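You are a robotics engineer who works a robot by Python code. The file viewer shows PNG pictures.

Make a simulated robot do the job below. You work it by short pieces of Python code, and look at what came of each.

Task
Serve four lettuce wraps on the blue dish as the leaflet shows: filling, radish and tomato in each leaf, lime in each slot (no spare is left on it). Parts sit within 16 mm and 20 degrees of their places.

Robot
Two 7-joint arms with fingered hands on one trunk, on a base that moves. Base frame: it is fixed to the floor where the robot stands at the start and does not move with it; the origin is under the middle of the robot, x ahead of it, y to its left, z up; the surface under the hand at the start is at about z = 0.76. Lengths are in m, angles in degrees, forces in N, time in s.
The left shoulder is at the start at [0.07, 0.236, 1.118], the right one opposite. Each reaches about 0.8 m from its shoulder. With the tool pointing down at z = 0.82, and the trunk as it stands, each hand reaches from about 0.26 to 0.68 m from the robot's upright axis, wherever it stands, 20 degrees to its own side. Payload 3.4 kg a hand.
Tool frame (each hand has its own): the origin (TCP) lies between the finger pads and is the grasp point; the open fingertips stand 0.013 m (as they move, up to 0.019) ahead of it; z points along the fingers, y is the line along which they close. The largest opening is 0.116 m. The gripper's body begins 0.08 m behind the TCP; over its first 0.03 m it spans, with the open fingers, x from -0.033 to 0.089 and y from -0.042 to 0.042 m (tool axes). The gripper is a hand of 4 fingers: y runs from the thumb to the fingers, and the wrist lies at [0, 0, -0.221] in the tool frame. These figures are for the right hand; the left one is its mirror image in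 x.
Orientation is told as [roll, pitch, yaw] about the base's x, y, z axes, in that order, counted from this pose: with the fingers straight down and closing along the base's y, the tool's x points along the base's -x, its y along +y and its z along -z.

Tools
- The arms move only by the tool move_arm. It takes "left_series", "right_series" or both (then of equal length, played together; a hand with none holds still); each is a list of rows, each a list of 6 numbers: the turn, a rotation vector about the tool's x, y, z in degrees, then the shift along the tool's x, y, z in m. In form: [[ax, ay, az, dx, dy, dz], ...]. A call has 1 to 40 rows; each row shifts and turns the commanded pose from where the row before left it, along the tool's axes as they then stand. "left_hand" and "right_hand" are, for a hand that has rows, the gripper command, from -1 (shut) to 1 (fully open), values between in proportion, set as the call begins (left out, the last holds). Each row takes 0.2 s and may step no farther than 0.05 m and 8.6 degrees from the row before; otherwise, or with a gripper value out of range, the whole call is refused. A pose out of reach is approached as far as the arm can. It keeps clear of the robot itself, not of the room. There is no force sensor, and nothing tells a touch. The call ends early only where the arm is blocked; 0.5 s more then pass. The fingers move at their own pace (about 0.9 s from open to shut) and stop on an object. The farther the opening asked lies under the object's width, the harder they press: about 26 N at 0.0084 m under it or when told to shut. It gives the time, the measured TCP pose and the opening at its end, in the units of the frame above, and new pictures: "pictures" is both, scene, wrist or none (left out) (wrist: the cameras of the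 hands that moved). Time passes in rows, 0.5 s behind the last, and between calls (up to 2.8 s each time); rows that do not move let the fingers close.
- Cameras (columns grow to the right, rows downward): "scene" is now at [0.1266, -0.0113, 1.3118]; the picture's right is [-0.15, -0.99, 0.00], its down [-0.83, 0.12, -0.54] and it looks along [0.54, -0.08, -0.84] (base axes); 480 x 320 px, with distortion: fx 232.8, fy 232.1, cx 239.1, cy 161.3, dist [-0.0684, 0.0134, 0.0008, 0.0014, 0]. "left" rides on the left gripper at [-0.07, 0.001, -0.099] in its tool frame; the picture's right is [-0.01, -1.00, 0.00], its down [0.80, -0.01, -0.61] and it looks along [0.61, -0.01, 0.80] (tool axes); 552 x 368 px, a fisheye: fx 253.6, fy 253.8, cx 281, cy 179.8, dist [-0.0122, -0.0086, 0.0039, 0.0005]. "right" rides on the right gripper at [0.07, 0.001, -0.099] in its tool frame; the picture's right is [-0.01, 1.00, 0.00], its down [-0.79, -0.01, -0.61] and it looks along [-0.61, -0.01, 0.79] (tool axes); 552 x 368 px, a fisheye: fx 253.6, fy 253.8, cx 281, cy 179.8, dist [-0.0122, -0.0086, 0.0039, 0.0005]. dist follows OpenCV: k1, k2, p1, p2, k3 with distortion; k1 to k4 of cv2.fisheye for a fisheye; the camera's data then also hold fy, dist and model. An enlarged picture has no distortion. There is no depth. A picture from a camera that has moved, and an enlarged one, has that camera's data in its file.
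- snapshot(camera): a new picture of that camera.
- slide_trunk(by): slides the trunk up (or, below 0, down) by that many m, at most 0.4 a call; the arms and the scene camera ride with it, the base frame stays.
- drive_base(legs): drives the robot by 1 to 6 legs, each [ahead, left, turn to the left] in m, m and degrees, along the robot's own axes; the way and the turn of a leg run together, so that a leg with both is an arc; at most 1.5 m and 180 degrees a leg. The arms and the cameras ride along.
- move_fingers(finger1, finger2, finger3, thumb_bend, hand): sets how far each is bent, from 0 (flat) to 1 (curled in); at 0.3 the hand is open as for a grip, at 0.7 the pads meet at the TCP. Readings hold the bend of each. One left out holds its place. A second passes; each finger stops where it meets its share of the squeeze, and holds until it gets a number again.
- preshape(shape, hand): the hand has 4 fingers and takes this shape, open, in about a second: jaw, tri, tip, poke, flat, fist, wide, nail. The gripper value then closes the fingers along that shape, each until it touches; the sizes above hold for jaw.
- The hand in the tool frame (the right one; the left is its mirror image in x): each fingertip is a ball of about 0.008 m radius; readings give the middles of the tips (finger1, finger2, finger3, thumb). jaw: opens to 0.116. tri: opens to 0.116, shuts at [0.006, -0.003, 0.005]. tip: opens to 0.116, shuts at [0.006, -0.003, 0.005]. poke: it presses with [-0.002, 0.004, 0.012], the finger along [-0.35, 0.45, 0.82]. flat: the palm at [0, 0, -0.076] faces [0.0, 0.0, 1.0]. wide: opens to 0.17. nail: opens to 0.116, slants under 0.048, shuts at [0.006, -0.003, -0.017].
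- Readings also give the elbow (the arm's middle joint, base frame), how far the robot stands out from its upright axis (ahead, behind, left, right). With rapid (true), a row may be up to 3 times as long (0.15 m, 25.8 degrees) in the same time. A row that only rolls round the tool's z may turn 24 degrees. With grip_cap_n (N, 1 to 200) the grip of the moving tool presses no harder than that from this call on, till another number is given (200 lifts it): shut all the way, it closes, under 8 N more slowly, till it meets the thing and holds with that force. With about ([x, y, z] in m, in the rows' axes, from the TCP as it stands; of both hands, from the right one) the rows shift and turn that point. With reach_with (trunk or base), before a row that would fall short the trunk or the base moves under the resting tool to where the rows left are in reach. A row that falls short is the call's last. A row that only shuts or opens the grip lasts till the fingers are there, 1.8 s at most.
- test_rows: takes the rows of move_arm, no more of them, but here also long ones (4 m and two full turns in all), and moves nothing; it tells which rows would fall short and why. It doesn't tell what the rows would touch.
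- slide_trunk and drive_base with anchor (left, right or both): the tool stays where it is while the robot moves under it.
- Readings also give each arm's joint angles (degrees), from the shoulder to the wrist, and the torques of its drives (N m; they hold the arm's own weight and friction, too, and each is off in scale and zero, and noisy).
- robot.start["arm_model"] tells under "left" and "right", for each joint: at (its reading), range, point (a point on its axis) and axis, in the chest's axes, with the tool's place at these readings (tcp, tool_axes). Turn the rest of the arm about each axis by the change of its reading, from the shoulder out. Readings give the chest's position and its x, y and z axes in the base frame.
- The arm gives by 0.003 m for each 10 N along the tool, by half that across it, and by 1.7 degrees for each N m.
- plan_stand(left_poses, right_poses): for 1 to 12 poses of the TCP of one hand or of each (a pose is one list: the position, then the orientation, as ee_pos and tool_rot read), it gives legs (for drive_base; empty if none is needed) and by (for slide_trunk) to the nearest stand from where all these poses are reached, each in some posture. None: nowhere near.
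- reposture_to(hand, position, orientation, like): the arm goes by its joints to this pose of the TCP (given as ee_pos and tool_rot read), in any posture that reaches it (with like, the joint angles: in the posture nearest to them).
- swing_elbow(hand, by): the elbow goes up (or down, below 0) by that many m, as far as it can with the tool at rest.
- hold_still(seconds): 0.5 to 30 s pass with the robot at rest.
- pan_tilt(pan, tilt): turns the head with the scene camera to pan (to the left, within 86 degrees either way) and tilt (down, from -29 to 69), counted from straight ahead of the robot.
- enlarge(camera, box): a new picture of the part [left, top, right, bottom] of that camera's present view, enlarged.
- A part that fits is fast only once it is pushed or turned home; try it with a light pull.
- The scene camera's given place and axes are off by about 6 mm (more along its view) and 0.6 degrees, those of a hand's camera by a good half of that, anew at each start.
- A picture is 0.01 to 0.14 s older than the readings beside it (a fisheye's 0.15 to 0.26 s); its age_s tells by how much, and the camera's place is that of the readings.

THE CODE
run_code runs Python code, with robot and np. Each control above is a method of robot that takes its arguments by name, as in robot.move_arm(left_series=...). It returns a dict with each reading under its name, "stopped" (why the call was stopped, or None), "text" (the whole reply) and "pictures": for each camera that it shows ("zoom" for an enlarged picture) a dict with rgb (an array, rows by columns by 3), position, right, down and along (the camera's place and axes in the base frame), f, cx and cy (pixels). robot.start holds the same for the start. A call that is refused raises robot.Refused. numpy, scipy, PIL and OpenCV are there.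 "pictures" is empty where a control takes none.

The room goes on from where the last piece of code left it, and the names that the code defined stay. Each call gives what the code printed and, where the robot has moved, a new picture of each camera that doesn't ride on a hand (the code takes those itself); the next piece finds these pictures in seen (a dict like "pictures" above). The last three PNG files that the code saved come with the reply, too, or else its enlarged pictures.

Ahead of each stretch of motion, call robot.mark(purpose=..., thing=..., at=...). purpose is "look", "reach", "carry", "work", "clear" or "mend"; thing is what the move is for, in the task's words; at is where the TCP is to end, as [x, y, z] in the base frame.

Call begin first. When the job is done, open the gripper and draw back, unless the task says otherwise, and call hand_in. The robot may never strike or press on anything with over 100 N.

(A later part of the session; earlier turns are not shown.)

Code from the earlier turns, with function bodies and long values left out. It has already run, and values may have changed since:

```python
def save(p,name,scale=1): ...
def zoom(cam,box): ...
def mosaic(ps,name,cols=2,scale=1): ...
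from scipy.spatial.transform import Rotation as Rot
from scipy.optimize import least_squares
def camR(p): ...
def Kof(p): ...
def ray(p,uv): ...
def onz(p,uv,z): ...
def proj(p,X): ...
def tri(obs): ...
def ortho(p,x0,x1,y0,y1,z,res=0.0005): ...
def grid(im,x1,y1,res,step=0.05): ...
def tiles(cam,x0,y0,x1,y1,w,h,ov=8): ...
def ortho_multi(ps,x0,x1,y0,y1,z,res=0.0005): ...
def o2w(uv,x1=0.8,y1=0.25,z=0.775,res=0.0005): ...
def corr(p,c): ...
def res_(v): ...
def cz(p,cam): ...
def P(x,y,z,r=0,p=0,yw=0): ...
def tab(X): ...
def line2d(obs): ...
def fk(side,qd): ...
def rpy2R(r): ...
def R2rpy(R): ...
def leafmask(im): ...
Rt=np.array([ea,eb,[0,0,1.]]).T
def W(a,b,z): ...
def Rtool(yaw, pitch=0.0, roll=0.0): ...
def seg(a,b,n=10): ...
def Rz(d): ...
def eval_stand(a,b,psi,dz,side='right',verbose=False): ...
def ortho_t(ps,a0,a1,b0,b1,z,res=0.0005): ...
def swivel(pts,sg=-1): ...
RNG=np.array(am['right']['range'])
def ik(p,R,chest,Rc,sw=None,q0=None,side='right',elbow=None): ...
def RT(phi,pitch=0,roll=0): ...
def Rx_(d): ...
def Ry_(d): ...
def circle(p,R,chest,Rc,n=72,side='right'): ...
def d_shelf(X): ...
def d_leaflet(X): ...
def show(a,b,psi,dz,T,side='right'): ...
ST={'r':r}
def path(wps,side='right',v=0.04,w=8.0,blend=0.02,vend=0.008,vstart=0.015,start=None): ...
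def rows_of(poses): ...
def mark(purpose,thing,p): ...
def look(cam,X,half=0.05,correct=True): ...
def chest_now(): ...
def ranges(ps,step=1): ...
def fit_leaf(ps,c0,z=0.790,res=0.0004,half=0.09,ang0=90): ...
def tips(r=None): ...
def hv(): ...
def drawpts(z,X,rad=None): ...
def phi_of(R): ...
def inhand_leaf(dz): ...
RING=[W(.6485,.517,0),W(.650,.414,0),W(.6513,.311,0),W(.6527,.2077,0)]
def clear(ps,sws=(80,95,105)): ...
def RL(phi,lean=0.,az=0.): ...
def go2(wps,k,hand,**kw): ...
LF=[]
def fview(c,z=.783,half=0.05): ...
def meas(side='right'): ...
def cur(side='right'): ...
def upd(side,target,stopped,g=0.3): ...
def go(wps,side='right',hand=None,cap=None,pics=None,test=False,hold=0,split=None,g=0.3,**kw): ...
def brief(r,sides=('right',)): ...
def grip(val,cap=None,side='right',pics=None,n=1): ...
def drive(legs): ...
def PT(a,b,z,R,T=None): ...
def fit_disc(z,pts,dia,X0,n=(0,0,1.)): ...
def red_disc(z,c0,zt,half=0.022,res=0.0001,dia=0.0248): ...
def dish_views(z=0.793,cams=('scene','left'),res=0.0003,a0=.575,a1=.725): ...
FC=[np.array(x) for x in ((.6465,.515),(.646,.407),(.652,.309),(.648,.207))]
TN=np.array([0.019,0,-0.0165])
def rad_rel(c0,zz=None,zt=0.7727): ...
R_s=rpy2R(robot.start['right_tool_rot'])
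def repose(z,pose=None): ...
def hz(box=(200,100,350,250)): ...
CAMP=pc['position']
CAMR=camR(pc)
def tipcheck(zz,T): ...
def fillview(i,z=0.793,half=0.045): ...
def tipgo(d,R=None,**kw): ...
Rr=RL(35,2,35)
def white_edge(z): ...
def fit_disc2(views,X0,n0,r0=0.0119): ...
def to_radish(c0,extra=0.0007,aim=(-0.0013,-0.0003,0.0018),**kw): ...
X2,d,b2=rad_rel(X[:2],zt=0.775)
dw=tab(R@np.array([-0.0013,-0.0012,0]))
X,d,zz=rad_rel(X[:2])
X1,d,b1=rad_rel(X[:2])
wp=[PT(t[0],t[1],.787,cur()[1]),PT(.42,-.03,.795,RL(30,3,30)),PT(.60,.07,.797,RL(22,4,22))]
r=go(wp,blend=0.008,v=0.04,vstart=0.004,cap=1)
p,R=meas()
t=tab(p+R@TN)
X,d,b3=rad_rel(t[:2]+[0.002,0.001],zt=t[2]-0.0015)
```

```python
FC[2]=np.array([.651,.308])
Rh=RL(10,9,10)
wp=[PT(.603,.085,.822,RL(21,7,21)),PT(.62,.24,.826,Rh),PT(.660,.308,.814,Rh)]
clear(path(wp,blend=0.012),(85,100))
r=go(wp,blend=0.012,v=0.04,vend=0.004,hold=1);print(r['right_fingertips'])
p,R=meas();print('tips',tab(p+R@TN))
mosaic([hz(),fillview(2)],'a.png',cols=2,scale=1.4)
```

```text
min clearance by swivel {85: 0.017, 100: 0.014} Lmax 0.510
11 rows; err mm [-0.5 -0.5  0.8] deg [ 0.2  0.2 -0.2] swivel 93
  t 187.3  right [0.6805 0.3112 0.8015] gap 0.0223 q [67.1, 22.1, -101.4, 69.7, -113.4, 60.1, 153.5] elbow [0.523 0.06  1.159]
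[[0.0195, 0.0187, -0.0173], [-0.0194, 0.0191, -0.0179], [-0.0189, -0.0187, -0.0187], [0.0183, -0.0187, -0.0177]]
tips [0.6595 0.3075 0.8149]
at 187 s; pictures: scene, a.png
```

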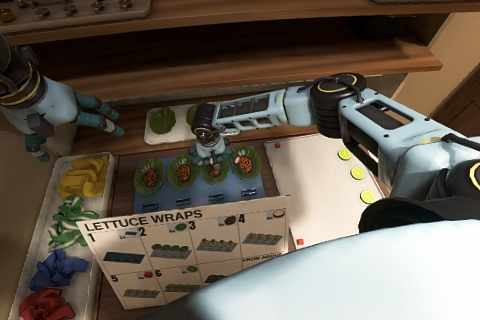

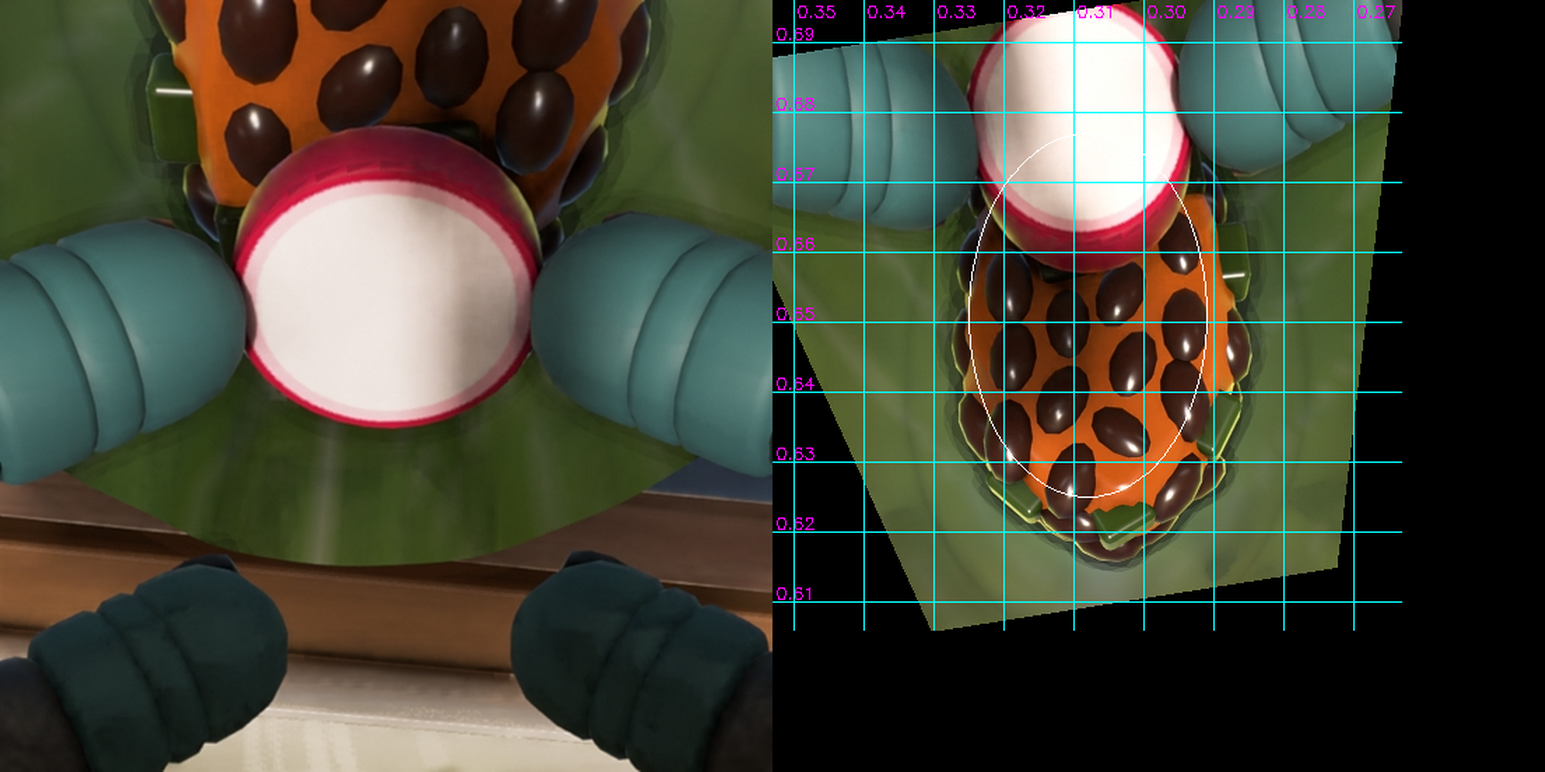

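```python
r=tipgo((0.0015,-0.0012,-0.012),RL(10,6,10),v=0.008,vend=0.002,hold=1,g=0.2);print(r['right_fingertips'],r['right_joint torques'])
p,R=meas();print('tips',tab(p+R@TN),tab(cur()[0]+cur()[1]@TN));a1=hz();a2=fillview(2)
mosaic([a1,a2],'a.png',cols=2,scale=1.2)
```

```text
4 rows; err mm [-0.   0.5  2.7] deg [-0.3  0.2 -0.1] swivel 92
  t 188.4  right [0.6817 0.3108 0.7905] gap 0.0223 q [65.6, 19.2, -100.4, 62.8, -109.4, 60.6, 147.8] elbow [0.518 0.074 1.153]
[[0.0195, 0.0187, -0.0173], [-0.0194, 0.0191, -0.0179], [-0.0189, -0.0187, -0.0187], [0.0183, -0.0187, -0.0177]] [12.99, -0.33, 4.66, 1.18, -0.06, -0.12, 0.08]
tips [0.6614 0.3073 0.805 ] [0.6614 0.3068 0.8028]
at 188 s; pictures: scene, a.png
```

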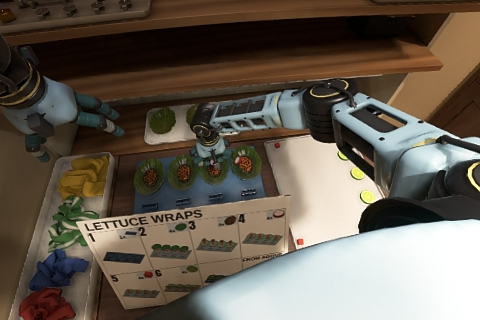

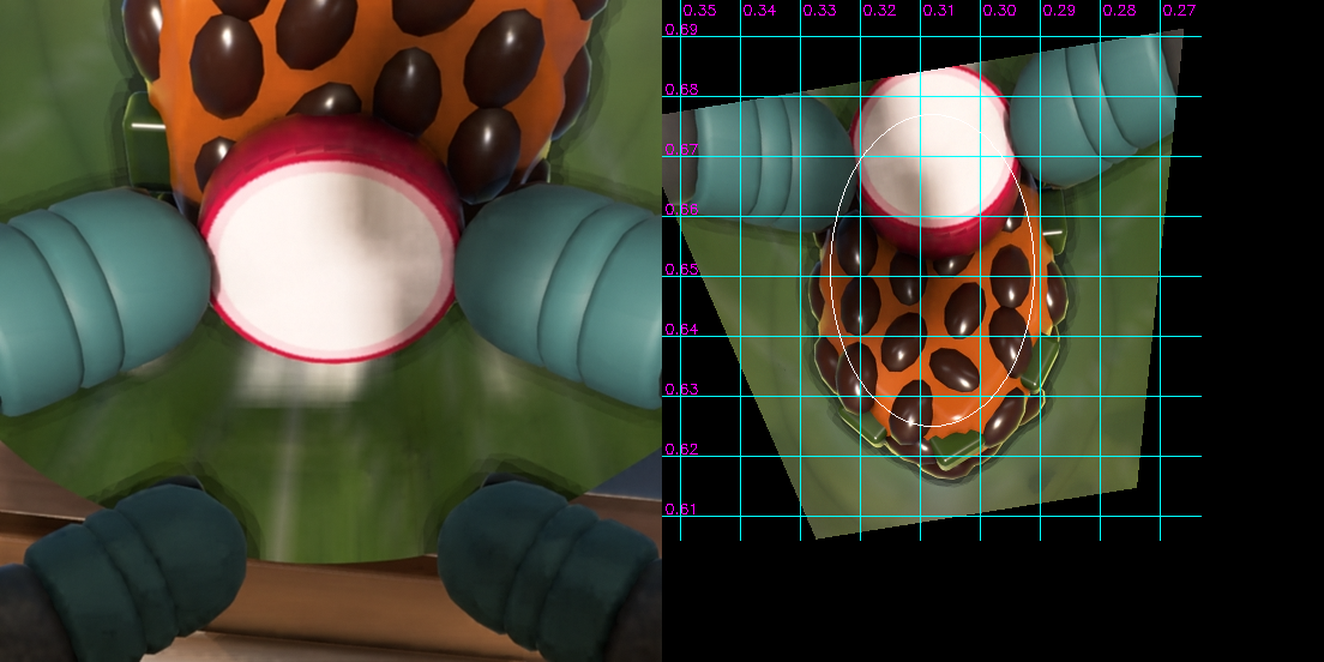

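```python
r=tipgo((-0.0005,0,-0.002),g=0)
mark('clear','radish',W(.68,.31,.81))
r=grip(-0.46,n=1)
p,R=meas();print('tips',tab(p+R@TN))
mosaic([hz(),fillview(2),look('left',W(.655,.308,.795),0.05)],'a.png',cols=3)
```

```text
1 rows; err mm [-1.  -1.9  2.2] deg [-0.2  0.2 -0.2] swivel 92
  t 189.2  right [0.6802 0.3084 0.7886] gap 0.0222 q [65.4, 19.4, -100.4, 63.1, -109.6, 60.4, 148.1] elbow [0.519 0.073 1.149]
  t 190.6  right [0.6808 0.3094 0.7865] gap 0.0313 q [65.3, 19.3, -100.5, 63.0, -109.7, 60.3, 148.1] elbow [0.519 0.074 1.153]
   tips [[0.0185, 0.0246, -0.0171], [-0.0193, 0.0215, -0.0188], [-0.0185, -0.0229, -0.0186], [0.0189, -0.0232, -0.0181]]
tips [0.6605 0.306  0.801 ]
at 191 s; pictures: scene, a.png
```

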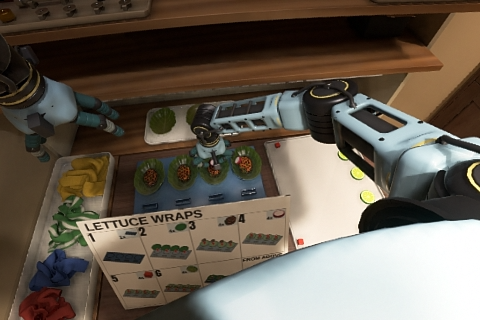

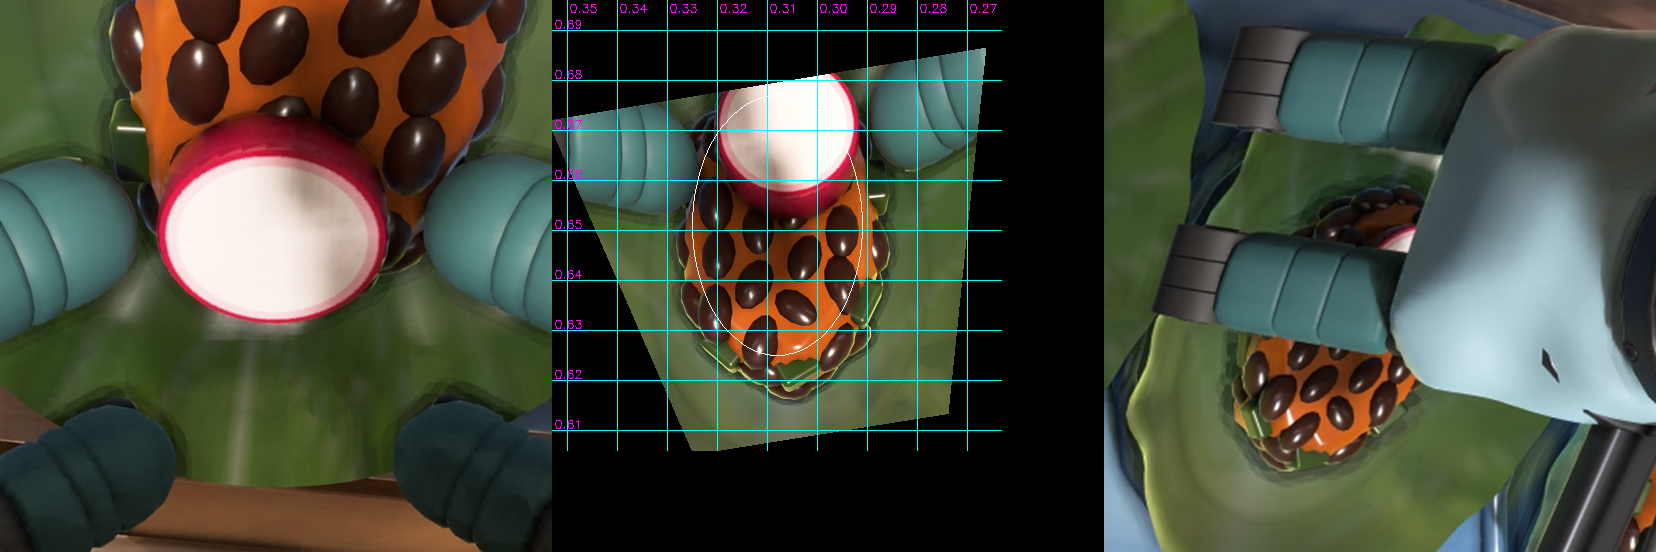

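```python
z1=look('scene',W(0.66,0.225,0.792),0.05)
z2=look('left',W(0.66,0.225,0.792),0.05)
p=robot.snapshot(camera='right')['pictures']['right']
s=robot.snapshot(camera='scene')['pictures']['scene']
mosaic([z1,z2],'a.png')
mosaic([p,s],'b.png',scale=1.5)
print(tab(z1['position']),tab(z2['position']),tab(p['position']))
```

```text
[0.2548 0.2811 1.453 ] [0.5897 0.5393 1.2591] [0.6014 0.2961 0.8769]
at 191 s; pictures: a.png, b.png
```

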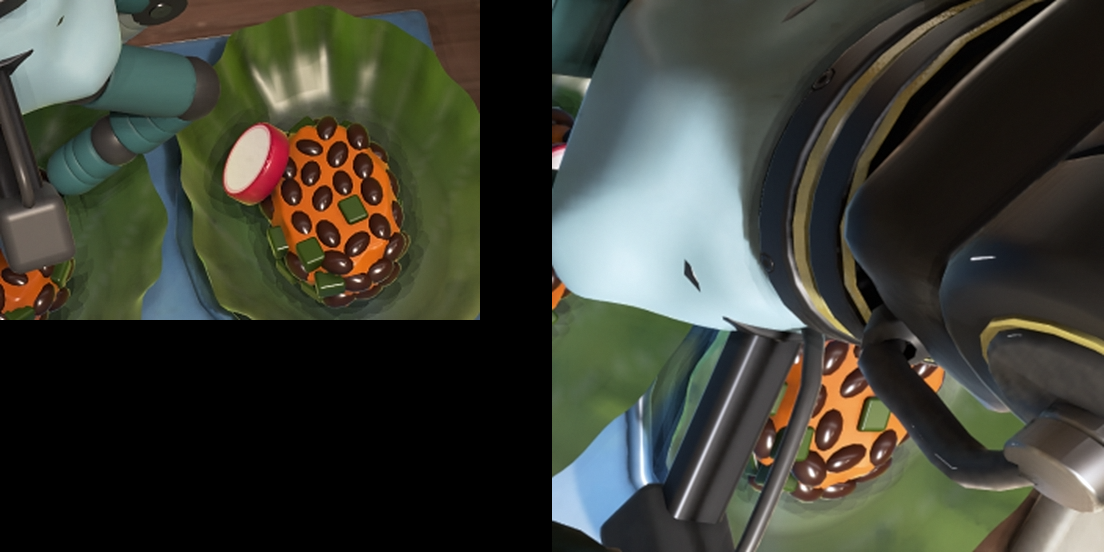

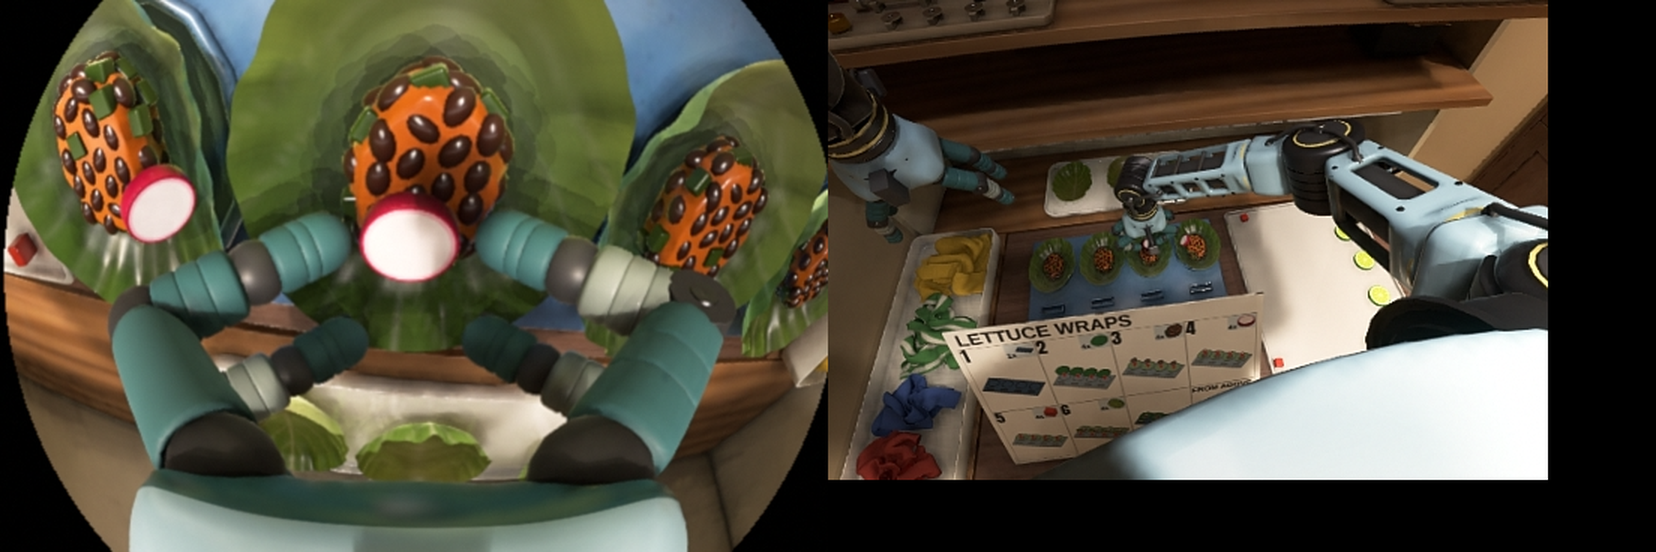

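```python
print(LF); print(FC); print(RNG)
zr=hz((50,80,170,200))
zs=look('scene',W(0.665,0.224,0.792),0.03)
zl=hz((10,20,190,220))
mosaic([zr,zs,zl],'a.png',cols=3)
print(zr['rgb'].shape,zs['rgb'].shape,zl['rgb'].shape)
```

```text
[array([0.6469, 0.5171]), array([0.6489, 0.4132]), array([0.6502, 0.3084]), array([0.6508, 0.2019])]
[array([0.6465, 0.515 ]), array([0.646, 0.407]), array([0.651, 0.308]), array([0.648, 0.207])]
[[ -66.  170.]
 [ -23.  147.]
 [-147.  147.]
 [   2.  144.]
 [-164.  164.]
 [-115.  115.]
 [-172.  172.]]
(552, 552, 3) (320, 480, 3) (552, 552, 3)
at 191 s; pictures: a.png
```

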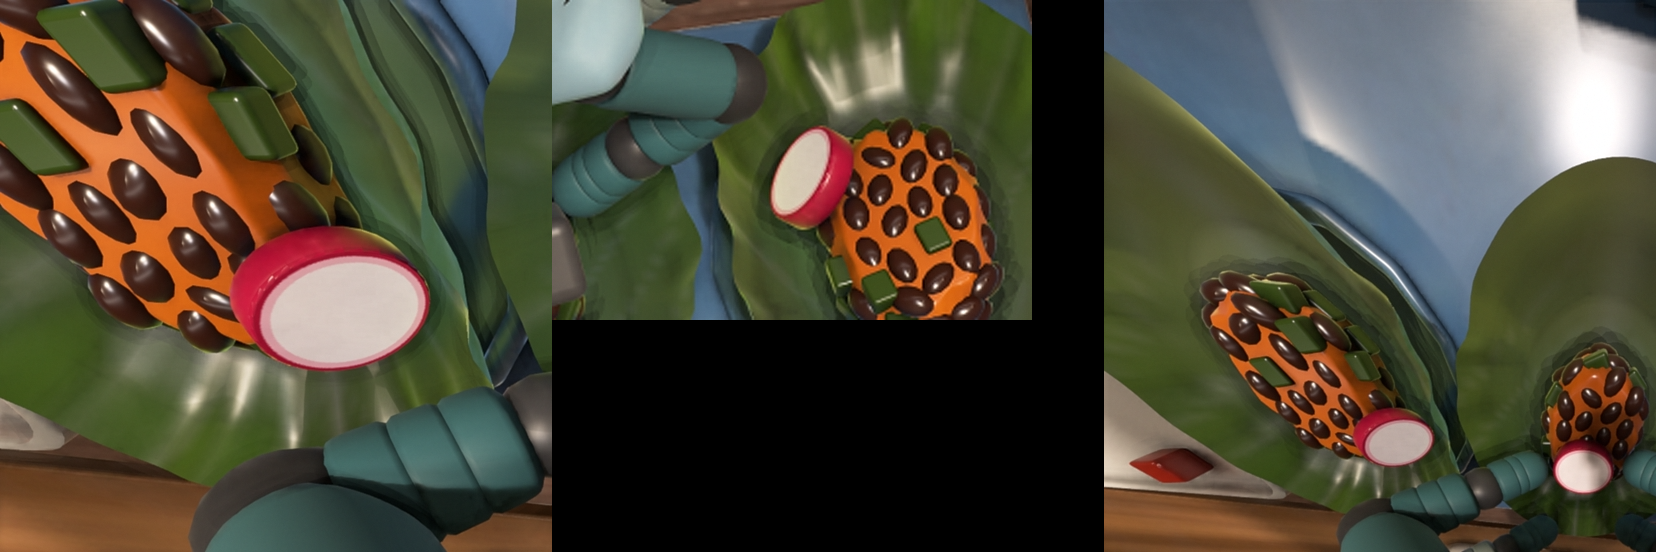

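```python
def flesh(z,seed,thr=0.45):
    f=np.asarray(z['rgb']).astype(float);red=(f[...,0]-f[...,1])/(f[...,0]+8)>thr
    P=[]
    for t in np.radians(np.arange(0,360,3)):
        ks=np.arange(3,260,0.5);Q=np.array(seed)+ks[:,None]*[np.cos(t),np.sin(t)]
        ok=(Q[:,0]>0)&(Q[:,0]<f.shape[1]-1)&(Q[:,1]>0)&(Q[:,1]<f.shape[0]-1);Q=Q[ok]
        m=red[Q[:,1].round().astype(int),Q[:,0].round().astype(int)]
        if m.any(): P.append(Q[np.argmax(m)])
    return np.array(P)
def fit1(z,pts,X0,n0,r0=0.0119):
    d=ray(z,pts);o=np.array(z['position'])
    def un(x): return x[:3],Rot.from_rotvec([x[3],x[4],x[5]]).apply(n0)
    def f(x):
        X,n=un(x);t=((X-o)@n)/(d@n);Q=o+d*t[:,None];return np.r_[np.linalg.norm(Q-X,axis=1)-r0,1e-5*x[3:]]
    so=least_squares(f,np.r_[X0,0,0,0],x_scale=[.01]*3+[.3]*3,loss='soft_l1',f_scale=0.0002);X,n=un(so.x);t=tab(n)
    print('centre',tab(X).round(4),'tilt %.1f az %.1f'%(np.degrees(np.arccos(t[2])),np.degrees(np.arctan2(t[1],t[0]))),'res mm %.2f'%(1000*np.abs(so.fun).mean()));return X,n
n0=W(.233,.764,.602)
P1=flesh(zr,(340,305));X1,n1=fit1(zr,P1,W(.665,.224,.792),n0)
P2=flesh(zs,(252,175));X2,n2=fit1(zs,P2,W(.665,.224,.792),n0)
print(tri([(zr,proj(zr,X1)),(zs,proj(zs,X2))]),tab(tri([(zr,proj(zr,X1)),(zs,proj(zs,X2))])[0]))
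zz=hz();P3=flesh(zz,proj(zz,W(.664,.306,.80)));X3,n3=fit1(zz,P3,W(.664,.306,.80),np.array([0,0,1.]))
print(CAMP,CAMR)
```

```text
centre [0.6659 0.2274 0.795 ] tilt 52.0 az 75.1 res mm 0.05
centre [0.6632 0.2253 0.7934] tilt 51.7 az 75.1 res mm 0.10
(array([0.6919, 0.1246, 0.7923]), [array([ -2.3, -10. ]), array([-2.1, -6.6])]) [0.6659 0.2255 0.7923]
centre [0.6632 0.3053 0.8025] tilt 0.5 az 30.6 res mm 0.04
[ 0.0709  0.0028 -0.0987] [[-0.0136 -0.7952 -0.6062]
 [ 0.9999 -0.0098 -0.0097]
 [ 0.0018 -0.6062  0.7953]]
at 191 s; pictures: 498_zoom.png
```

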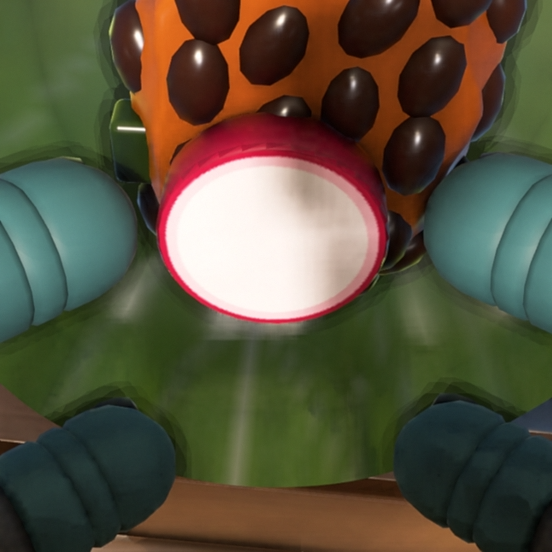

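```python
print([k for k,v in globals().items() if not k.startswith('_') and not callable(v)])
for phi,lean,az in [(10,6,10),(20,8,20),(30,8,30),(40,8,40),(40,10,40),(30,12,30)]:
    for z in (0.802,0.822):
        R=RL(phi,lean,az);print(phi,lean,z,end=' ');
        try: clear([PT(0.657,0.407,z,R)],sws=(60,80,95))
        except Exception as e: print('x')
zl=robot.snapshot(camera='left')['pictures']['left']
mosaic([zl,robot.snapshot(camera='scene')['pictures']['scene']],'a.png',scale=1.5)
```

```text
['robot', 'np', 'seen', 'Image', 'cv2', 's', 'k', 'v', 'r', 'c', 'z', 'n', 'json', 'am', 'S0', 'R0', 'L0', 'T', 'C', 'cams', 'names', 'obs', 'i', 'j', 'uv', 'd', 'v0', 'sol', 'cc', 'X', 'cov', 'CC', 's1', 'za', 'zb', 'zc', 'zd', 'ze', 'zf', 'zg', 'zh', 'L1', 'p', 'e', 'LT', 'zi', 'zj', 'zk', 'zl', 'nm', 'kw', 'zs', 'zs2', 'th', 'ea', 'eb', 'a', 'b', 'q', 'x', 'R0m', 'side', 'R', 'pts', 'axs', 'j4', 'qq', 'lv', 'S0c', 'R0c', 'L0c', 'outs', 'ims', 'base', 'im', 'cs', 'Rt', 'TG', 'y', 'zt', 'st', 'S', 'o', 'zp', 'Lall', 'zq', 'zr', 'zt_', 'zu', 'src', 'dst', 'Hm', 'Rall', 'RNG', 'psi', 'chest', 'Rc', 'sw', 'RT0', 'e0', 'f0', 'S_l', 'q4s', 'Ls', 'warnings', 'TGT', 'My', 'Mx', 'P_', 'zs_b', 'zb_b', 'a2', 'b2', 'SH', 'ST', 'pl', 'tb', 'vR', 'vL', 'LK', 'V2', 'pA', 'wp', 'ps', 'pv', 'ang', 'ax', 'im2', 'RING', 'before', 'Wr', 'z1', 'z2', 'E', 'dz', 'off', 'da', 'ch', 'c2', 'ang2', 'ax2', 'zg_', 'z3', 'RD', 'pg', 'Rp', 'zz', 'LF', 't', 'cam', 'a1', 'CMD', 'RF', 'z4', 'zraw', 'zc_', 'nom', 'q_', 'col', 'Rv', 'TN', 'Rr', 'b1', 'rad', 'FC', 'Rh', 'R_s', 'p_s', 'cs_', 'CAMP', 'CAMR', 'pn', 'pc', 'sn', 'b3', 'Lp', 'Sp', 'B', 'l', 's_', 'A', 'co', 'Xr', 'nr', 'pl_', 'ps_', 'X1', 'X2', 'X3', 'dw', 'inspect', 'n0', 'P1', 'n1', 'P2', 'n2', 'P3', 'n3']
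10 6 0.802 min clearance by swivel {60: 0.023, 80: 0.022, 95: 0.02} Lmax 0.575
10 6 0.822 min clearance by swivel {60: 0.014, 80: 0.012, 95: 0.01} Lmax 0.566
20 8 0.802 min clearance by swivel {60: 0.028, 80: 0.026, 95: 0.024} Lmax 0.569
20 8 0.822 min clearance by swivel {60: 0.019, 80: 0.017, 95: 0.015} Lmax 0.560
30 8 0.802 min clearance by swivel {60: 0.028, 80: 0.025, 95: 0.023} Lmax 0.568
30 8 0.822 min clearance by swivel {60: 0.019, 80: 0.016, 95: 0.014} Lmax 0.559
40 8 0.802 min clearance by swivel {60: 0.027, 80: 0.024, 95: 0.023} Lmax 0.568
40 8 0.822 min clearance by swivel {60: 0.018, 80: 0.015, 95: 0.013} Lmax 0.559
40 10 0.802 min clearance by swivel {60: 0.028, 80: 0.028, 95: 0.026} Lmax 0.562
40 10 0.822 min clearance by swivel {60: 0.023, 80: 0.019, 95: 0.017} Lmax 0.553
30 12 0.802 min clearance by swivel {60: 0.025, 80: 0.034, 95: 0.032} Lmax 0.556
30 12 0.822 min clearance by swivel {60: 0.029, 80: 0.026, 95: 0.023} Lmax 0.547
at 191 s; pictures: a.png
```

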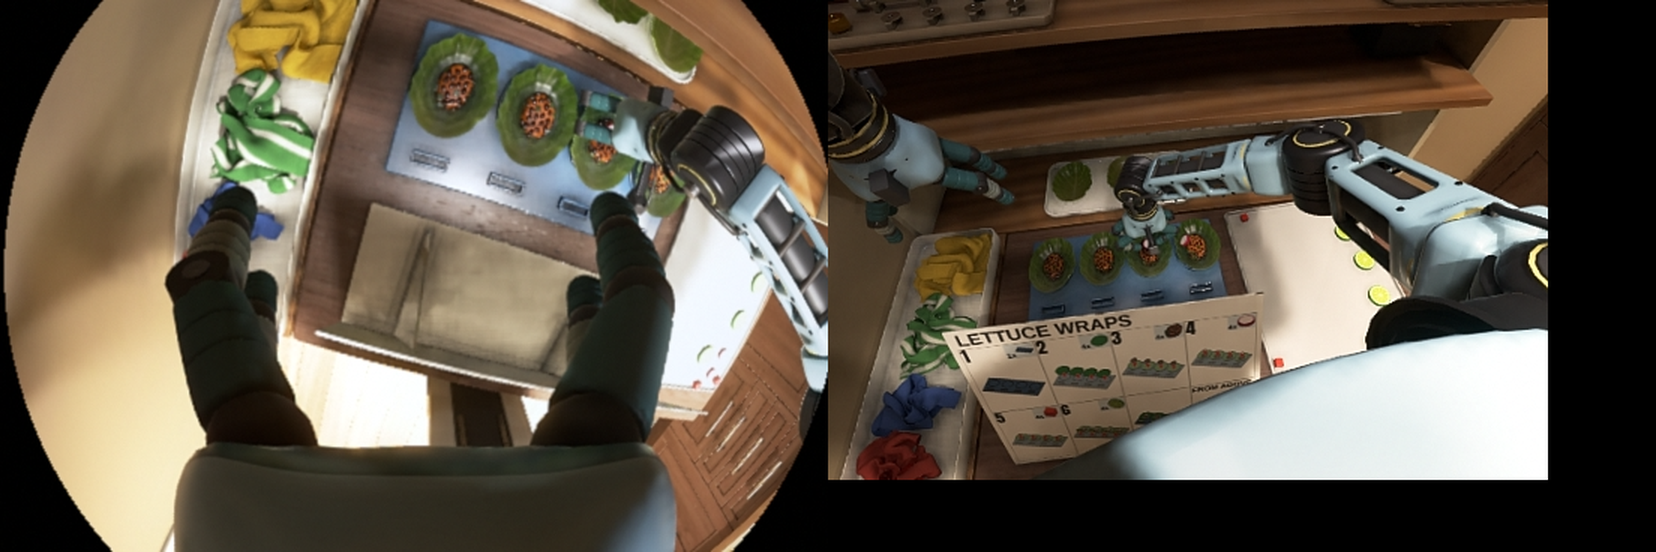

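```python
def descR(R):
    z=tab(R[:,2]);x=tab(R[:,0]);print('cam az %.0f'%np.degrees(np.arctan2(x[1],x[0])),'lean %.1f az %.0f'%(np.degrees(np.arccos(-z[2])),np.degrees(np.arctan2(z[1],z[0]))))
for R_ in (Rr,Rh,R_s): descR(R_)
OBS={'R2':(0.400,-0.176,0.0125),'R3':(0.352,-0.178,0.0125),'L4':(0.387,-0.121,0.0225),'L3':(0.481,-0.168,0.0225),'L2':(0.569,-0.171,0.0225),'L1':(0.648,-0.155,0.0225),'T3':(0.340,-0.21,0.0103),'T4':(0.321,-0.148,0.0103)}
def trayclear(name,phi,half,skip=(),out=0.008):
    c=np.array(OBS[name][:2]);u=np.array([np.cos(np.radians(phi)),np.sin(np.radians(phi))]);w=np.array([-u[1],u[0]])
    res={}
    for k,(a,b,r_) in OBS.items():
        if k==name or k in skip: continue
        res[k]=min(np.linalg.norm(c+dx*u+sg*h*w-[a,b])-r_-0.008 for dx in(0,0.038) for sg in(1,-1) for h in np.linspace(half if dx==0 else 0.018,half+out,4))
    res['rim']=min(min((c+dx*u+sg*(half+out)*w)[1]+0.222,(c+dx*u+sg*(half+out)*w)[0]-0.305)-0.008 for dx in(0,0.038) for sg in(1,-1))
    k=min(res,key=res.get);return k,round(res[k]*1000,1)
for phi in range(-20,200,15): print(phi,trayclear('R2',phi,0.0255),trayclear('R3',phi,0.0255,skip=('R2',)),'| R3 first',trayclear('R3',phi,0.0255))
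```

```text
cam az -145 lean 2.0 az 35
cam az -170 lean 9.0 az 10
cam az -171 lean 0.2 az -171
-20 ('rim', np.float64(-6.5)) ('T3', np.float64(-17.5)) | R3 first ('T3', np.float64(-17.5))
-5 ('L4', np.float64(-3.6)) ('T3', np.float64(-9.1)) | R3 first ('T3', np.float64(-9.1))
10 ('L4', np.float64(-7.3)) ('L4', np.float64(-12.8)) | R3 first ('L4', np.float64(-12.8))
25 ('L4', np.float64(-5.8)) ('L4', np.float64(-12.4)) | R3 first ('R2', np.float64(-14.1))
40 ('L4', np.float64(-9.3)) ('T4', np.float64(-7.9)) | R3 first ('R2', np.float64(-19.5))
55 ('L4', np.float64(-21.8)) ('T4', np.float64(-6.9)) | R3 first ('R2', np.float64(-10.5))
70 ('L4', np.float64(-20.9)) ('L4', np.float64(-2.6)) | R3 first ('L4', np.float64(-2.6))
85 ('L4', np.float64(-14.8)) ('L4', np.float64(-8.6)) | R3 first ('L4', np.float64(-8.6))
100 ('L4', np.float64(-6.9)) ('T4', np.float64(-14.5)) | R3 first ('T4', np.float64(-14.5))
115 ('L4', np.float64(-12.0)) ('T4', np.float64(-14.8)) | R3 first ('T4', np.float64(-14.8))
130 ('L4', np.float64(-17.8)) ('rim', np.float64(-11.1)) | R3 first ('rim', np.float64(-11.1))
145 ('L4', np.float64(-24.6)) ('rim', np.float64(-11.3)) | R3 first ('rim', np.float64(-11.3))
160 ('L4', np.float64(-15.1)) ('T3', np.float64(-17.5)) | R3 first ('T3', np.float64(-17.5))
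175 ('R3', np.float64(-5.2)) ('T4', np.float64(-13.7)) | R3 first ('T4', np.float64(-13.7))
190 ('L4', np.float64(-7.3)) ('T4', np.float64(-5.5)) | R3 first ('T4', np.float64(-5.5))
at 191 s; pictures: none, as the robot has not moved
```

```python
TOP={'R':0.7727,'L':0.7735,'T':0.780}
def dcyl(P,a,b,r_,top):
    dr=np.hypot(P[:,0]-a,P[:,1]-b)-r_;dz=P[:,2]-top
    return np.where((dr>0)&(dz>0),np.hypot(dr,dz),np.maximum(dr,dz))
def tray3(name,phi,lean,half,skip=(),el=30,z=0.7745,pair=1,idle=None):
    R=Rt.T@RL(phi,lean,phi if pair==1 else phi+180);c=np.r_[OBS[name][:2],z];P=[]
    for dx,hs in((0,[half]),(-0.038*pair,idle or [half,0.018])):
        for h in hs:
            for sg in(1,-1):
                for s_ in np.linspace(0,0.03,7): P.append(c+R@[dx,sg*(h+s_*np.cos(np.radians(el))),-s_*np.sin(np.radians(el))])
    P=np.array(P);res={k:dcyl(P,a,b,r_,TOP[k[0]]).min()-0.0085 for k,(a,b,r_) in OBS.items() if k!=name and k not in skip}
    res['rim']=min(np.hypot(np.maximum(P[:,1]+0.222,0),P[:,2]-0.770).min(),np.hypot(np.maximum(P[:,0]-0.305,0),P[:,2]-0.770).min())-0.0085
    k=min(res,key=res.get);return '%s %.1f'%(k,res[k]*1000)
for phi in range(-20,100,10): print(phi,[tray3('R2',phi,l,0.0255) for l in(4,9)],[tray3('R3',phi,l,0.0255,skip=('R2',)) for l in(4,9,13)])
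```

```text
-20 ['rim 2.4', 'L4 3.5'] ['T3 -11.5', 'T3 -11.5', 'T3 -11.6']
-10 ['L4 -0.2', 'L4 -0.5'] ['T3 -11.5', 'T3 -11.5', 'T3 -11.6']
0 ['L4 -2.2', 'L4 -2.3'] ['T3 -7.0', 'T3 -7.4', 'T3 -7.7']
10 ['L4 -3.0', 'L4 -3.0'] ['L4 -3.8', 'T3 -1.8', 'T3 -2.0']
20 ['L4 -2.7', 'L4 -2.6'] ['L4 -4.8', 'L4 -1.6', 'T4 -1.4']
30 ['L4 -1.6', 'L4 -1.5'] ['T4 -6.1', 'T4 -6.4', 'T4 -6.7']
40 ['L4 -2.2', 'L4 0.2'] ['T4 -9.0', 'T4 -9.1', 'T4 -9.1']
50 ['L4 -4.8', 'L4 -1.6'] ['T4 -9.0', 'T4 -9.1', 'T4 -9.0']
60 ['L4 -4.8', 'L4 -1.6'] ['T4 -6.2', 'T4 -5.9', 'T4 -5.6']
70 ['L4 -4.8', 'L4 -1.6'] ['L4 -1.9', 'T4 0.2', 'T4 0.6']
80 ['L4 -4.8', 'L4 -1.6'] ['T4 -4.7', 'T4 -3.6', 'T4 -2.1']
90 ['L4 -4.8', 'R3 -1.6'] ['T4 -9.2', 'T4 -8.1', 'T4 -5.5']
at 191 s; pictures: none, as the robot has not moved
```

```python
Rr=RL(-18,9,-18)
p,R=cur();t=tab(p+R@TN);print(t)
wp=[PT(t[0],t[1],0.826,RL(10,8,10)),PT(0.61,0.13,0.838,RL(5,9,5)),PT(0.41,-0.16,0.812,Rr),PT(0.400,-0.176,0.790,Rr)]
ps=go(wp,test=True,blend=0.012);clear(ps)
print(robot.test_rows(right_series=rows_of(ps))['text'][:600])
```

```text
[0.6608 0.3066 0.8008]
18 rows: every row is in reach
min clearance by swivel {80: 0.011, 95: 0.008, 105: 0.006} Lmax 0.526
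every row is in reach
right fingertips at the last pose, as now bent (base frame): [[0.38, -0.211, 0.789], [0.412, -0.23, 0.796], [0.392, -0.27, 0.796], [0.358, -0.253, 0.79]]
at 191 s; pictures: scene
```

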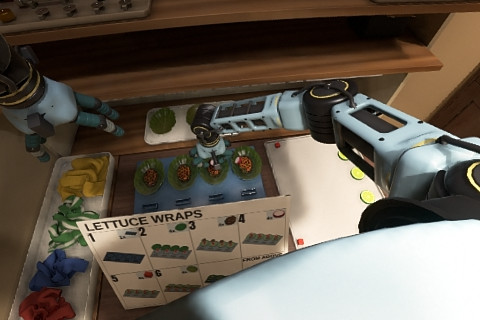

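```python
mark('reach','radish',wp[-1][0])
r=go(wp,blend=0.012,hand=-0.40,split=4,hold=1,cap=1.5,vstart=0.008)
X,d,zz=rad_rel((0.400,-0.176))
w=repose(robot.snapshot(camera='right')['pictures']['right'])
im=grid(ortho_t([w],0.29,0.52,-0.26,-0.08,0.772,0.0004),0.52,-0.08,0.0004,0.02)
mosaic([zz,w,im],'a.png',cols=3);print(r['right_fingertips'])
```

```text
20 rows; err mm [-1.6  1.2 -2.7] deg [ 0.3 -0.1  0.2] swivel 152
  t 196.4  right [ 0.4187 -0.1814  0.774 ] gap 0.0355 q [56.3, 106.3, -128.3, 109.4, -141.9, 16.9, 165.5] elbow [ 0.29  -0.208  1.282]
radish [ 0.3984 -0.1735  0.773 ] rel to tips mm [  0.    1.5 -14.4] 90
[[0.0189, 0.025, -0.0166], [-0.0186, 0.025, -0.0174], [-0.0192, -0.0249, -0.0168], [0.0184, -0.0245, -0.0176]]
at 196 s; pictures: scene, a.png
```

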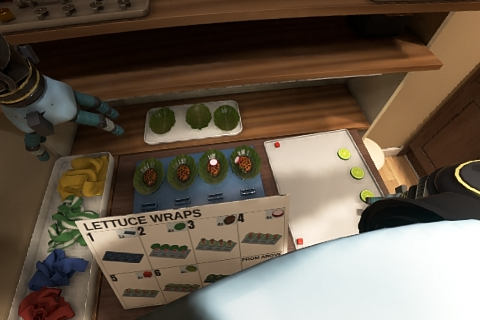

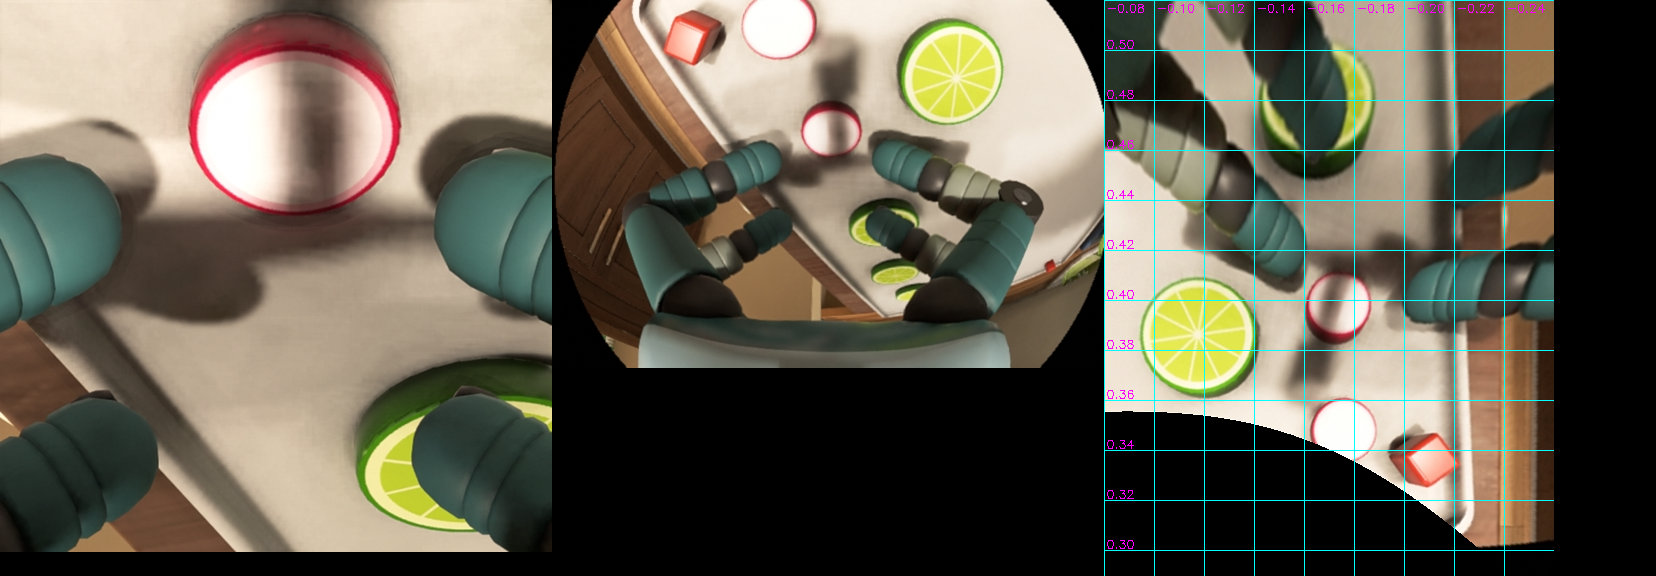

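```python
X,zz=to_radish(X[:2],extra=0.0003)
save(zz,'a.png')
```

```text
radish [ 0.3983 -0.1735  0.773 ] rel to tips mm [ -0.    1.5 -14.3] 90
4 rows; err mm [ 0.7 -0.8 -0.7] deg [ 0.2 -0.1  0.2] swivel 152
  t 197.5  right [ 0.4191 -0.1807  0.7621] gap 0.0351 q [63.0, 104.6, -135.3, 107.4, -144.4, 16.8, 167.7] elbow [ 0.291 -0.205  1.272]
[[0.0189, 0.025, -0.0166], [-0.0186, 0.025, -0.0174], [-0.0192, -0.0249, -0.0168], [0.0184, -0.0245, -0.0176]] [0.17, 4.33, 1.66, 0.33, 0.08, 0.04, -0.01]
radish [ 0.3997 -0.1751  0.7731] rel to tips mm [ 0.9 -0.8 -2.4] 90
tool [-0.7 -0.5  2.5]
at 197 s; pictures: scene, a.png
```

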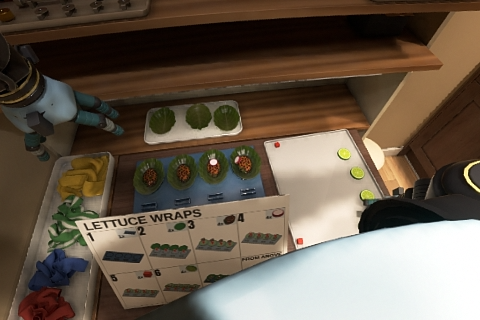

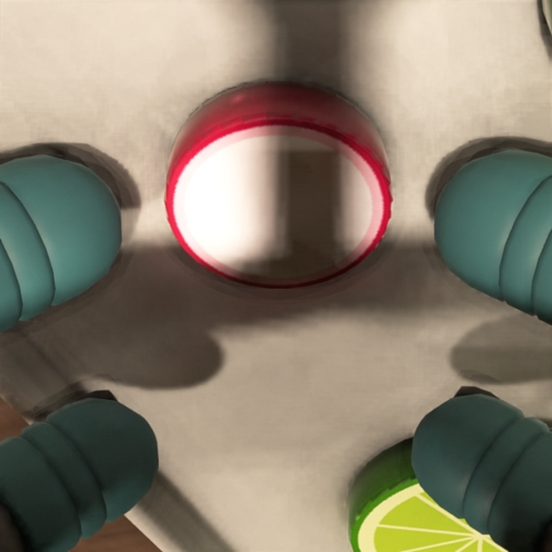

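```python
p,Rc_=cur()
r=go([(p+[0,0,-0.0012],Rc_)],hand=-0.65,cap=1.5,hold=3,g=0)
print(r['right_fingertips'])
X,d,zz=rad_rel(X[:2]);print('tool',(meas()[1].T@(Rt@d)*1000).round(1));save(zz,'a.png')
```

```text
4 rows; err mm [-0.3 -0.4  0.6] deg [ 0.2 -0.1  0.2] swivel 153
  t 198.4  right [ 0.4181 -0.1804  0.7622] gap 0.0244 q [63.1, 104.3, -135.7, 107.1, -144.4, 16.7, 167.8] elbow [ 0.292 -0.207  1.268]
[[0.0192, 0.0198, -0.018], [-0.0185, 0.0205, -0.0172], [-0.0189, -0.0198, -0.018], [0.0187, -0.019, -0.018]]
radish [ 0.3988 -0.1748  0.7748] rel to tips mm [ 1.1 -0.8 -0.8] 90
tool [-1.2 -0.5  1. ]
at 198 s; pictures: scene, a.png
```

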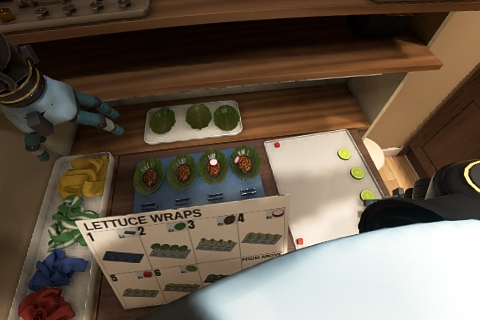

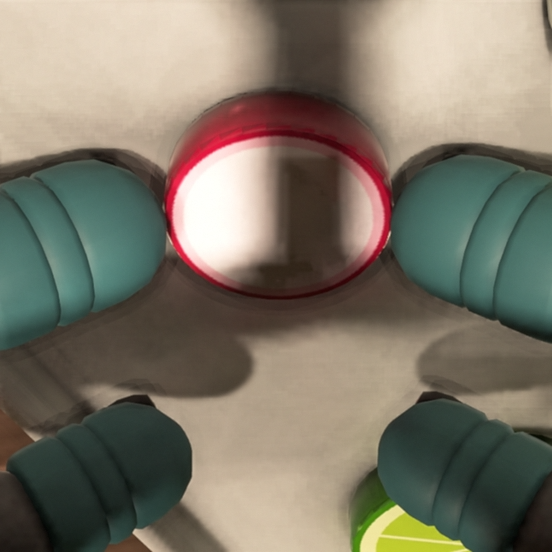

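```python
Rf=RL(28,12,28)
mark('carry','radish',PT(0.657,0.407,0.802,Rf)[0])
r=tipgo((0,0,0.014),v=0.006,vstart=0.002,vend=0.005,hold=1)
zz=hz();P3=flesh(zz,(280,210));X3,n3=fit1(zz,P3,W(.40,-.175,.788),np.array([0,0,1.]))
p,R=meas();print('in tool',((R.T@(X3-p)-TN)*1000).round(1),(R.T@n3).round(3));save(zz,'a.png')
wp=[PT(0.402,-0.172,0.808,Rr),PT(0.56,0.06,0.828,RL(10,11,10)),PT(0.62,0.22,0.828,RL(22,12,22)),PT(0.645,0.39,0.826,Rf),PT(0.655,0.407,0.814,Rf)]
ps=go(wp,test=True,blend=0.015,v=0.032);clear(ps)
```

```text
4 rows; err mm [ 0.8 -0.4 -1.4] deg [ 0.2 -0.1  0.2] swivel 151
  t 199.4  right [ 0.4192 -0.1804  0.7742] gap 0.0235 q [59.8, 107.1, -131.1, 109.7, -140.9, 17.7, 163.3] elbow [ 0.284 -0.208  1.277]
centre [ 0.4002 -0.1745  0.7863] tilt 0.5 az 58.5 res mm 0.04
in tool [-1.3 -0.   1.5] [-0.159  0.014 -0.987]
24 rows: every row is in reach
min clearance by swivel {80: 0.031, 95: 0.029, 105: 0.028} Lmax 0.552
at 199 s; pictures: scene, a.png
```

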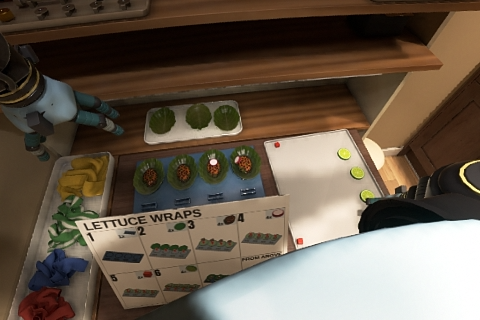

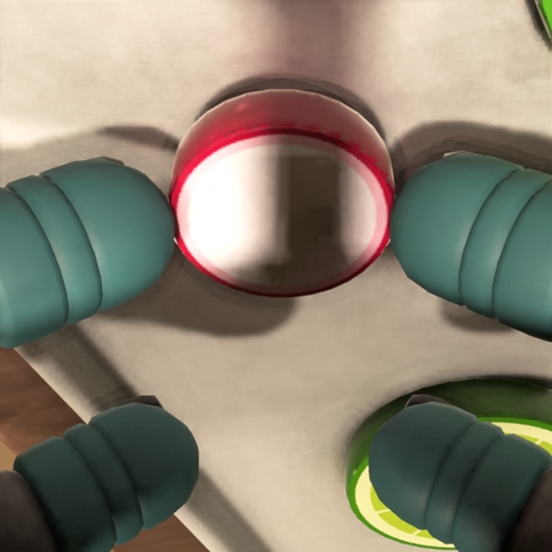

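```python
clear(ps,sws=(120,150))
r=go(wp,blend=0.015,v=0.032,cap=1,hold=1,vstart=0.008)
zz=hz();P3=flesh(zz,(280,210));p,R=meas();X3,n3=fit1(zz,P3,p+R@TN,np.array([0,0,1.]))
print('in tool',((R.T@(X3-p)-TN)*1000).round(1),(R.T@n3).round(3))
mosaic([zz,fillview(1),hz((160,0,400,240))],'a.png',cols=3)
```

```text
min clearance by swivel {120: 0.027, 150: 0.027} Lmax 0.552
25 rows; err mm [ 0.3  2.9 -0.6] deg [-0.1  0.1 -0.1] swivel 90
  t 205.6  right [0.6747 0.4202 0.8012] gap 0.021 q [66.2, 2.4, -101.4, 49.6, -110.8, 56.7, 134.7] elbow [0.501 0.152 1.151]
centre [0.6054 0.3843 0.8831] tilt 0.0 az -151.9 res mm 0.00
in tool [ 40.5   0.4 -79.8] [-0.206 -0.002 -0.979]
at 206 s; pictures: scene, a.png
```

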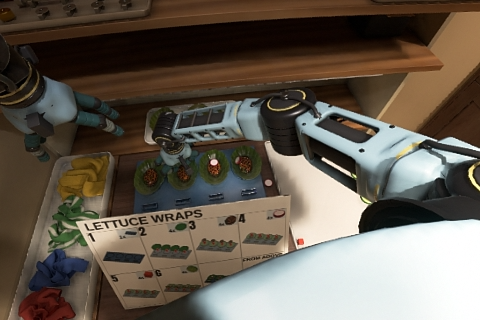

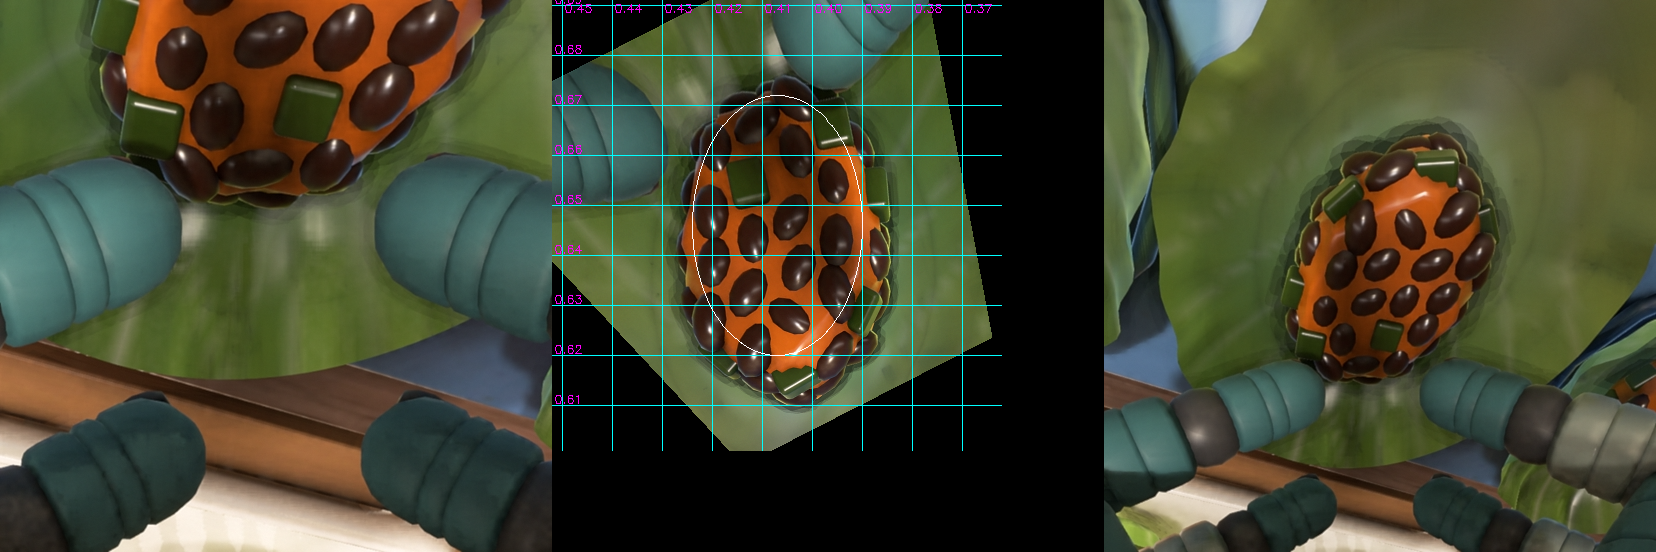

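```python
s=cz(robot.snapshot(camera='scene')['pictures']['scene'],'scene');Xd=onz(s,(269,183),0.779);print(tab(Xd))
z1=look('scene',Xd,0.06);z2=look('left',Xd,0.06)
mosaic([z1,z2],'a.png',scale=1.5);print(ST['r']['right_fingertips'],ST['r']['right_bend'])
```

```text
[0.57  0.135 0.779]
[[0.0188, 0.0189, -0.0175], [-0.0187, 0.0182, -0.0167], [-0.0184, -0.0187, -0.0168], [0.0194, -0.0177, -0.0177]] [0.68, 0.68, 0.68, 0.48]
at 206 s; pictures: a.png
```

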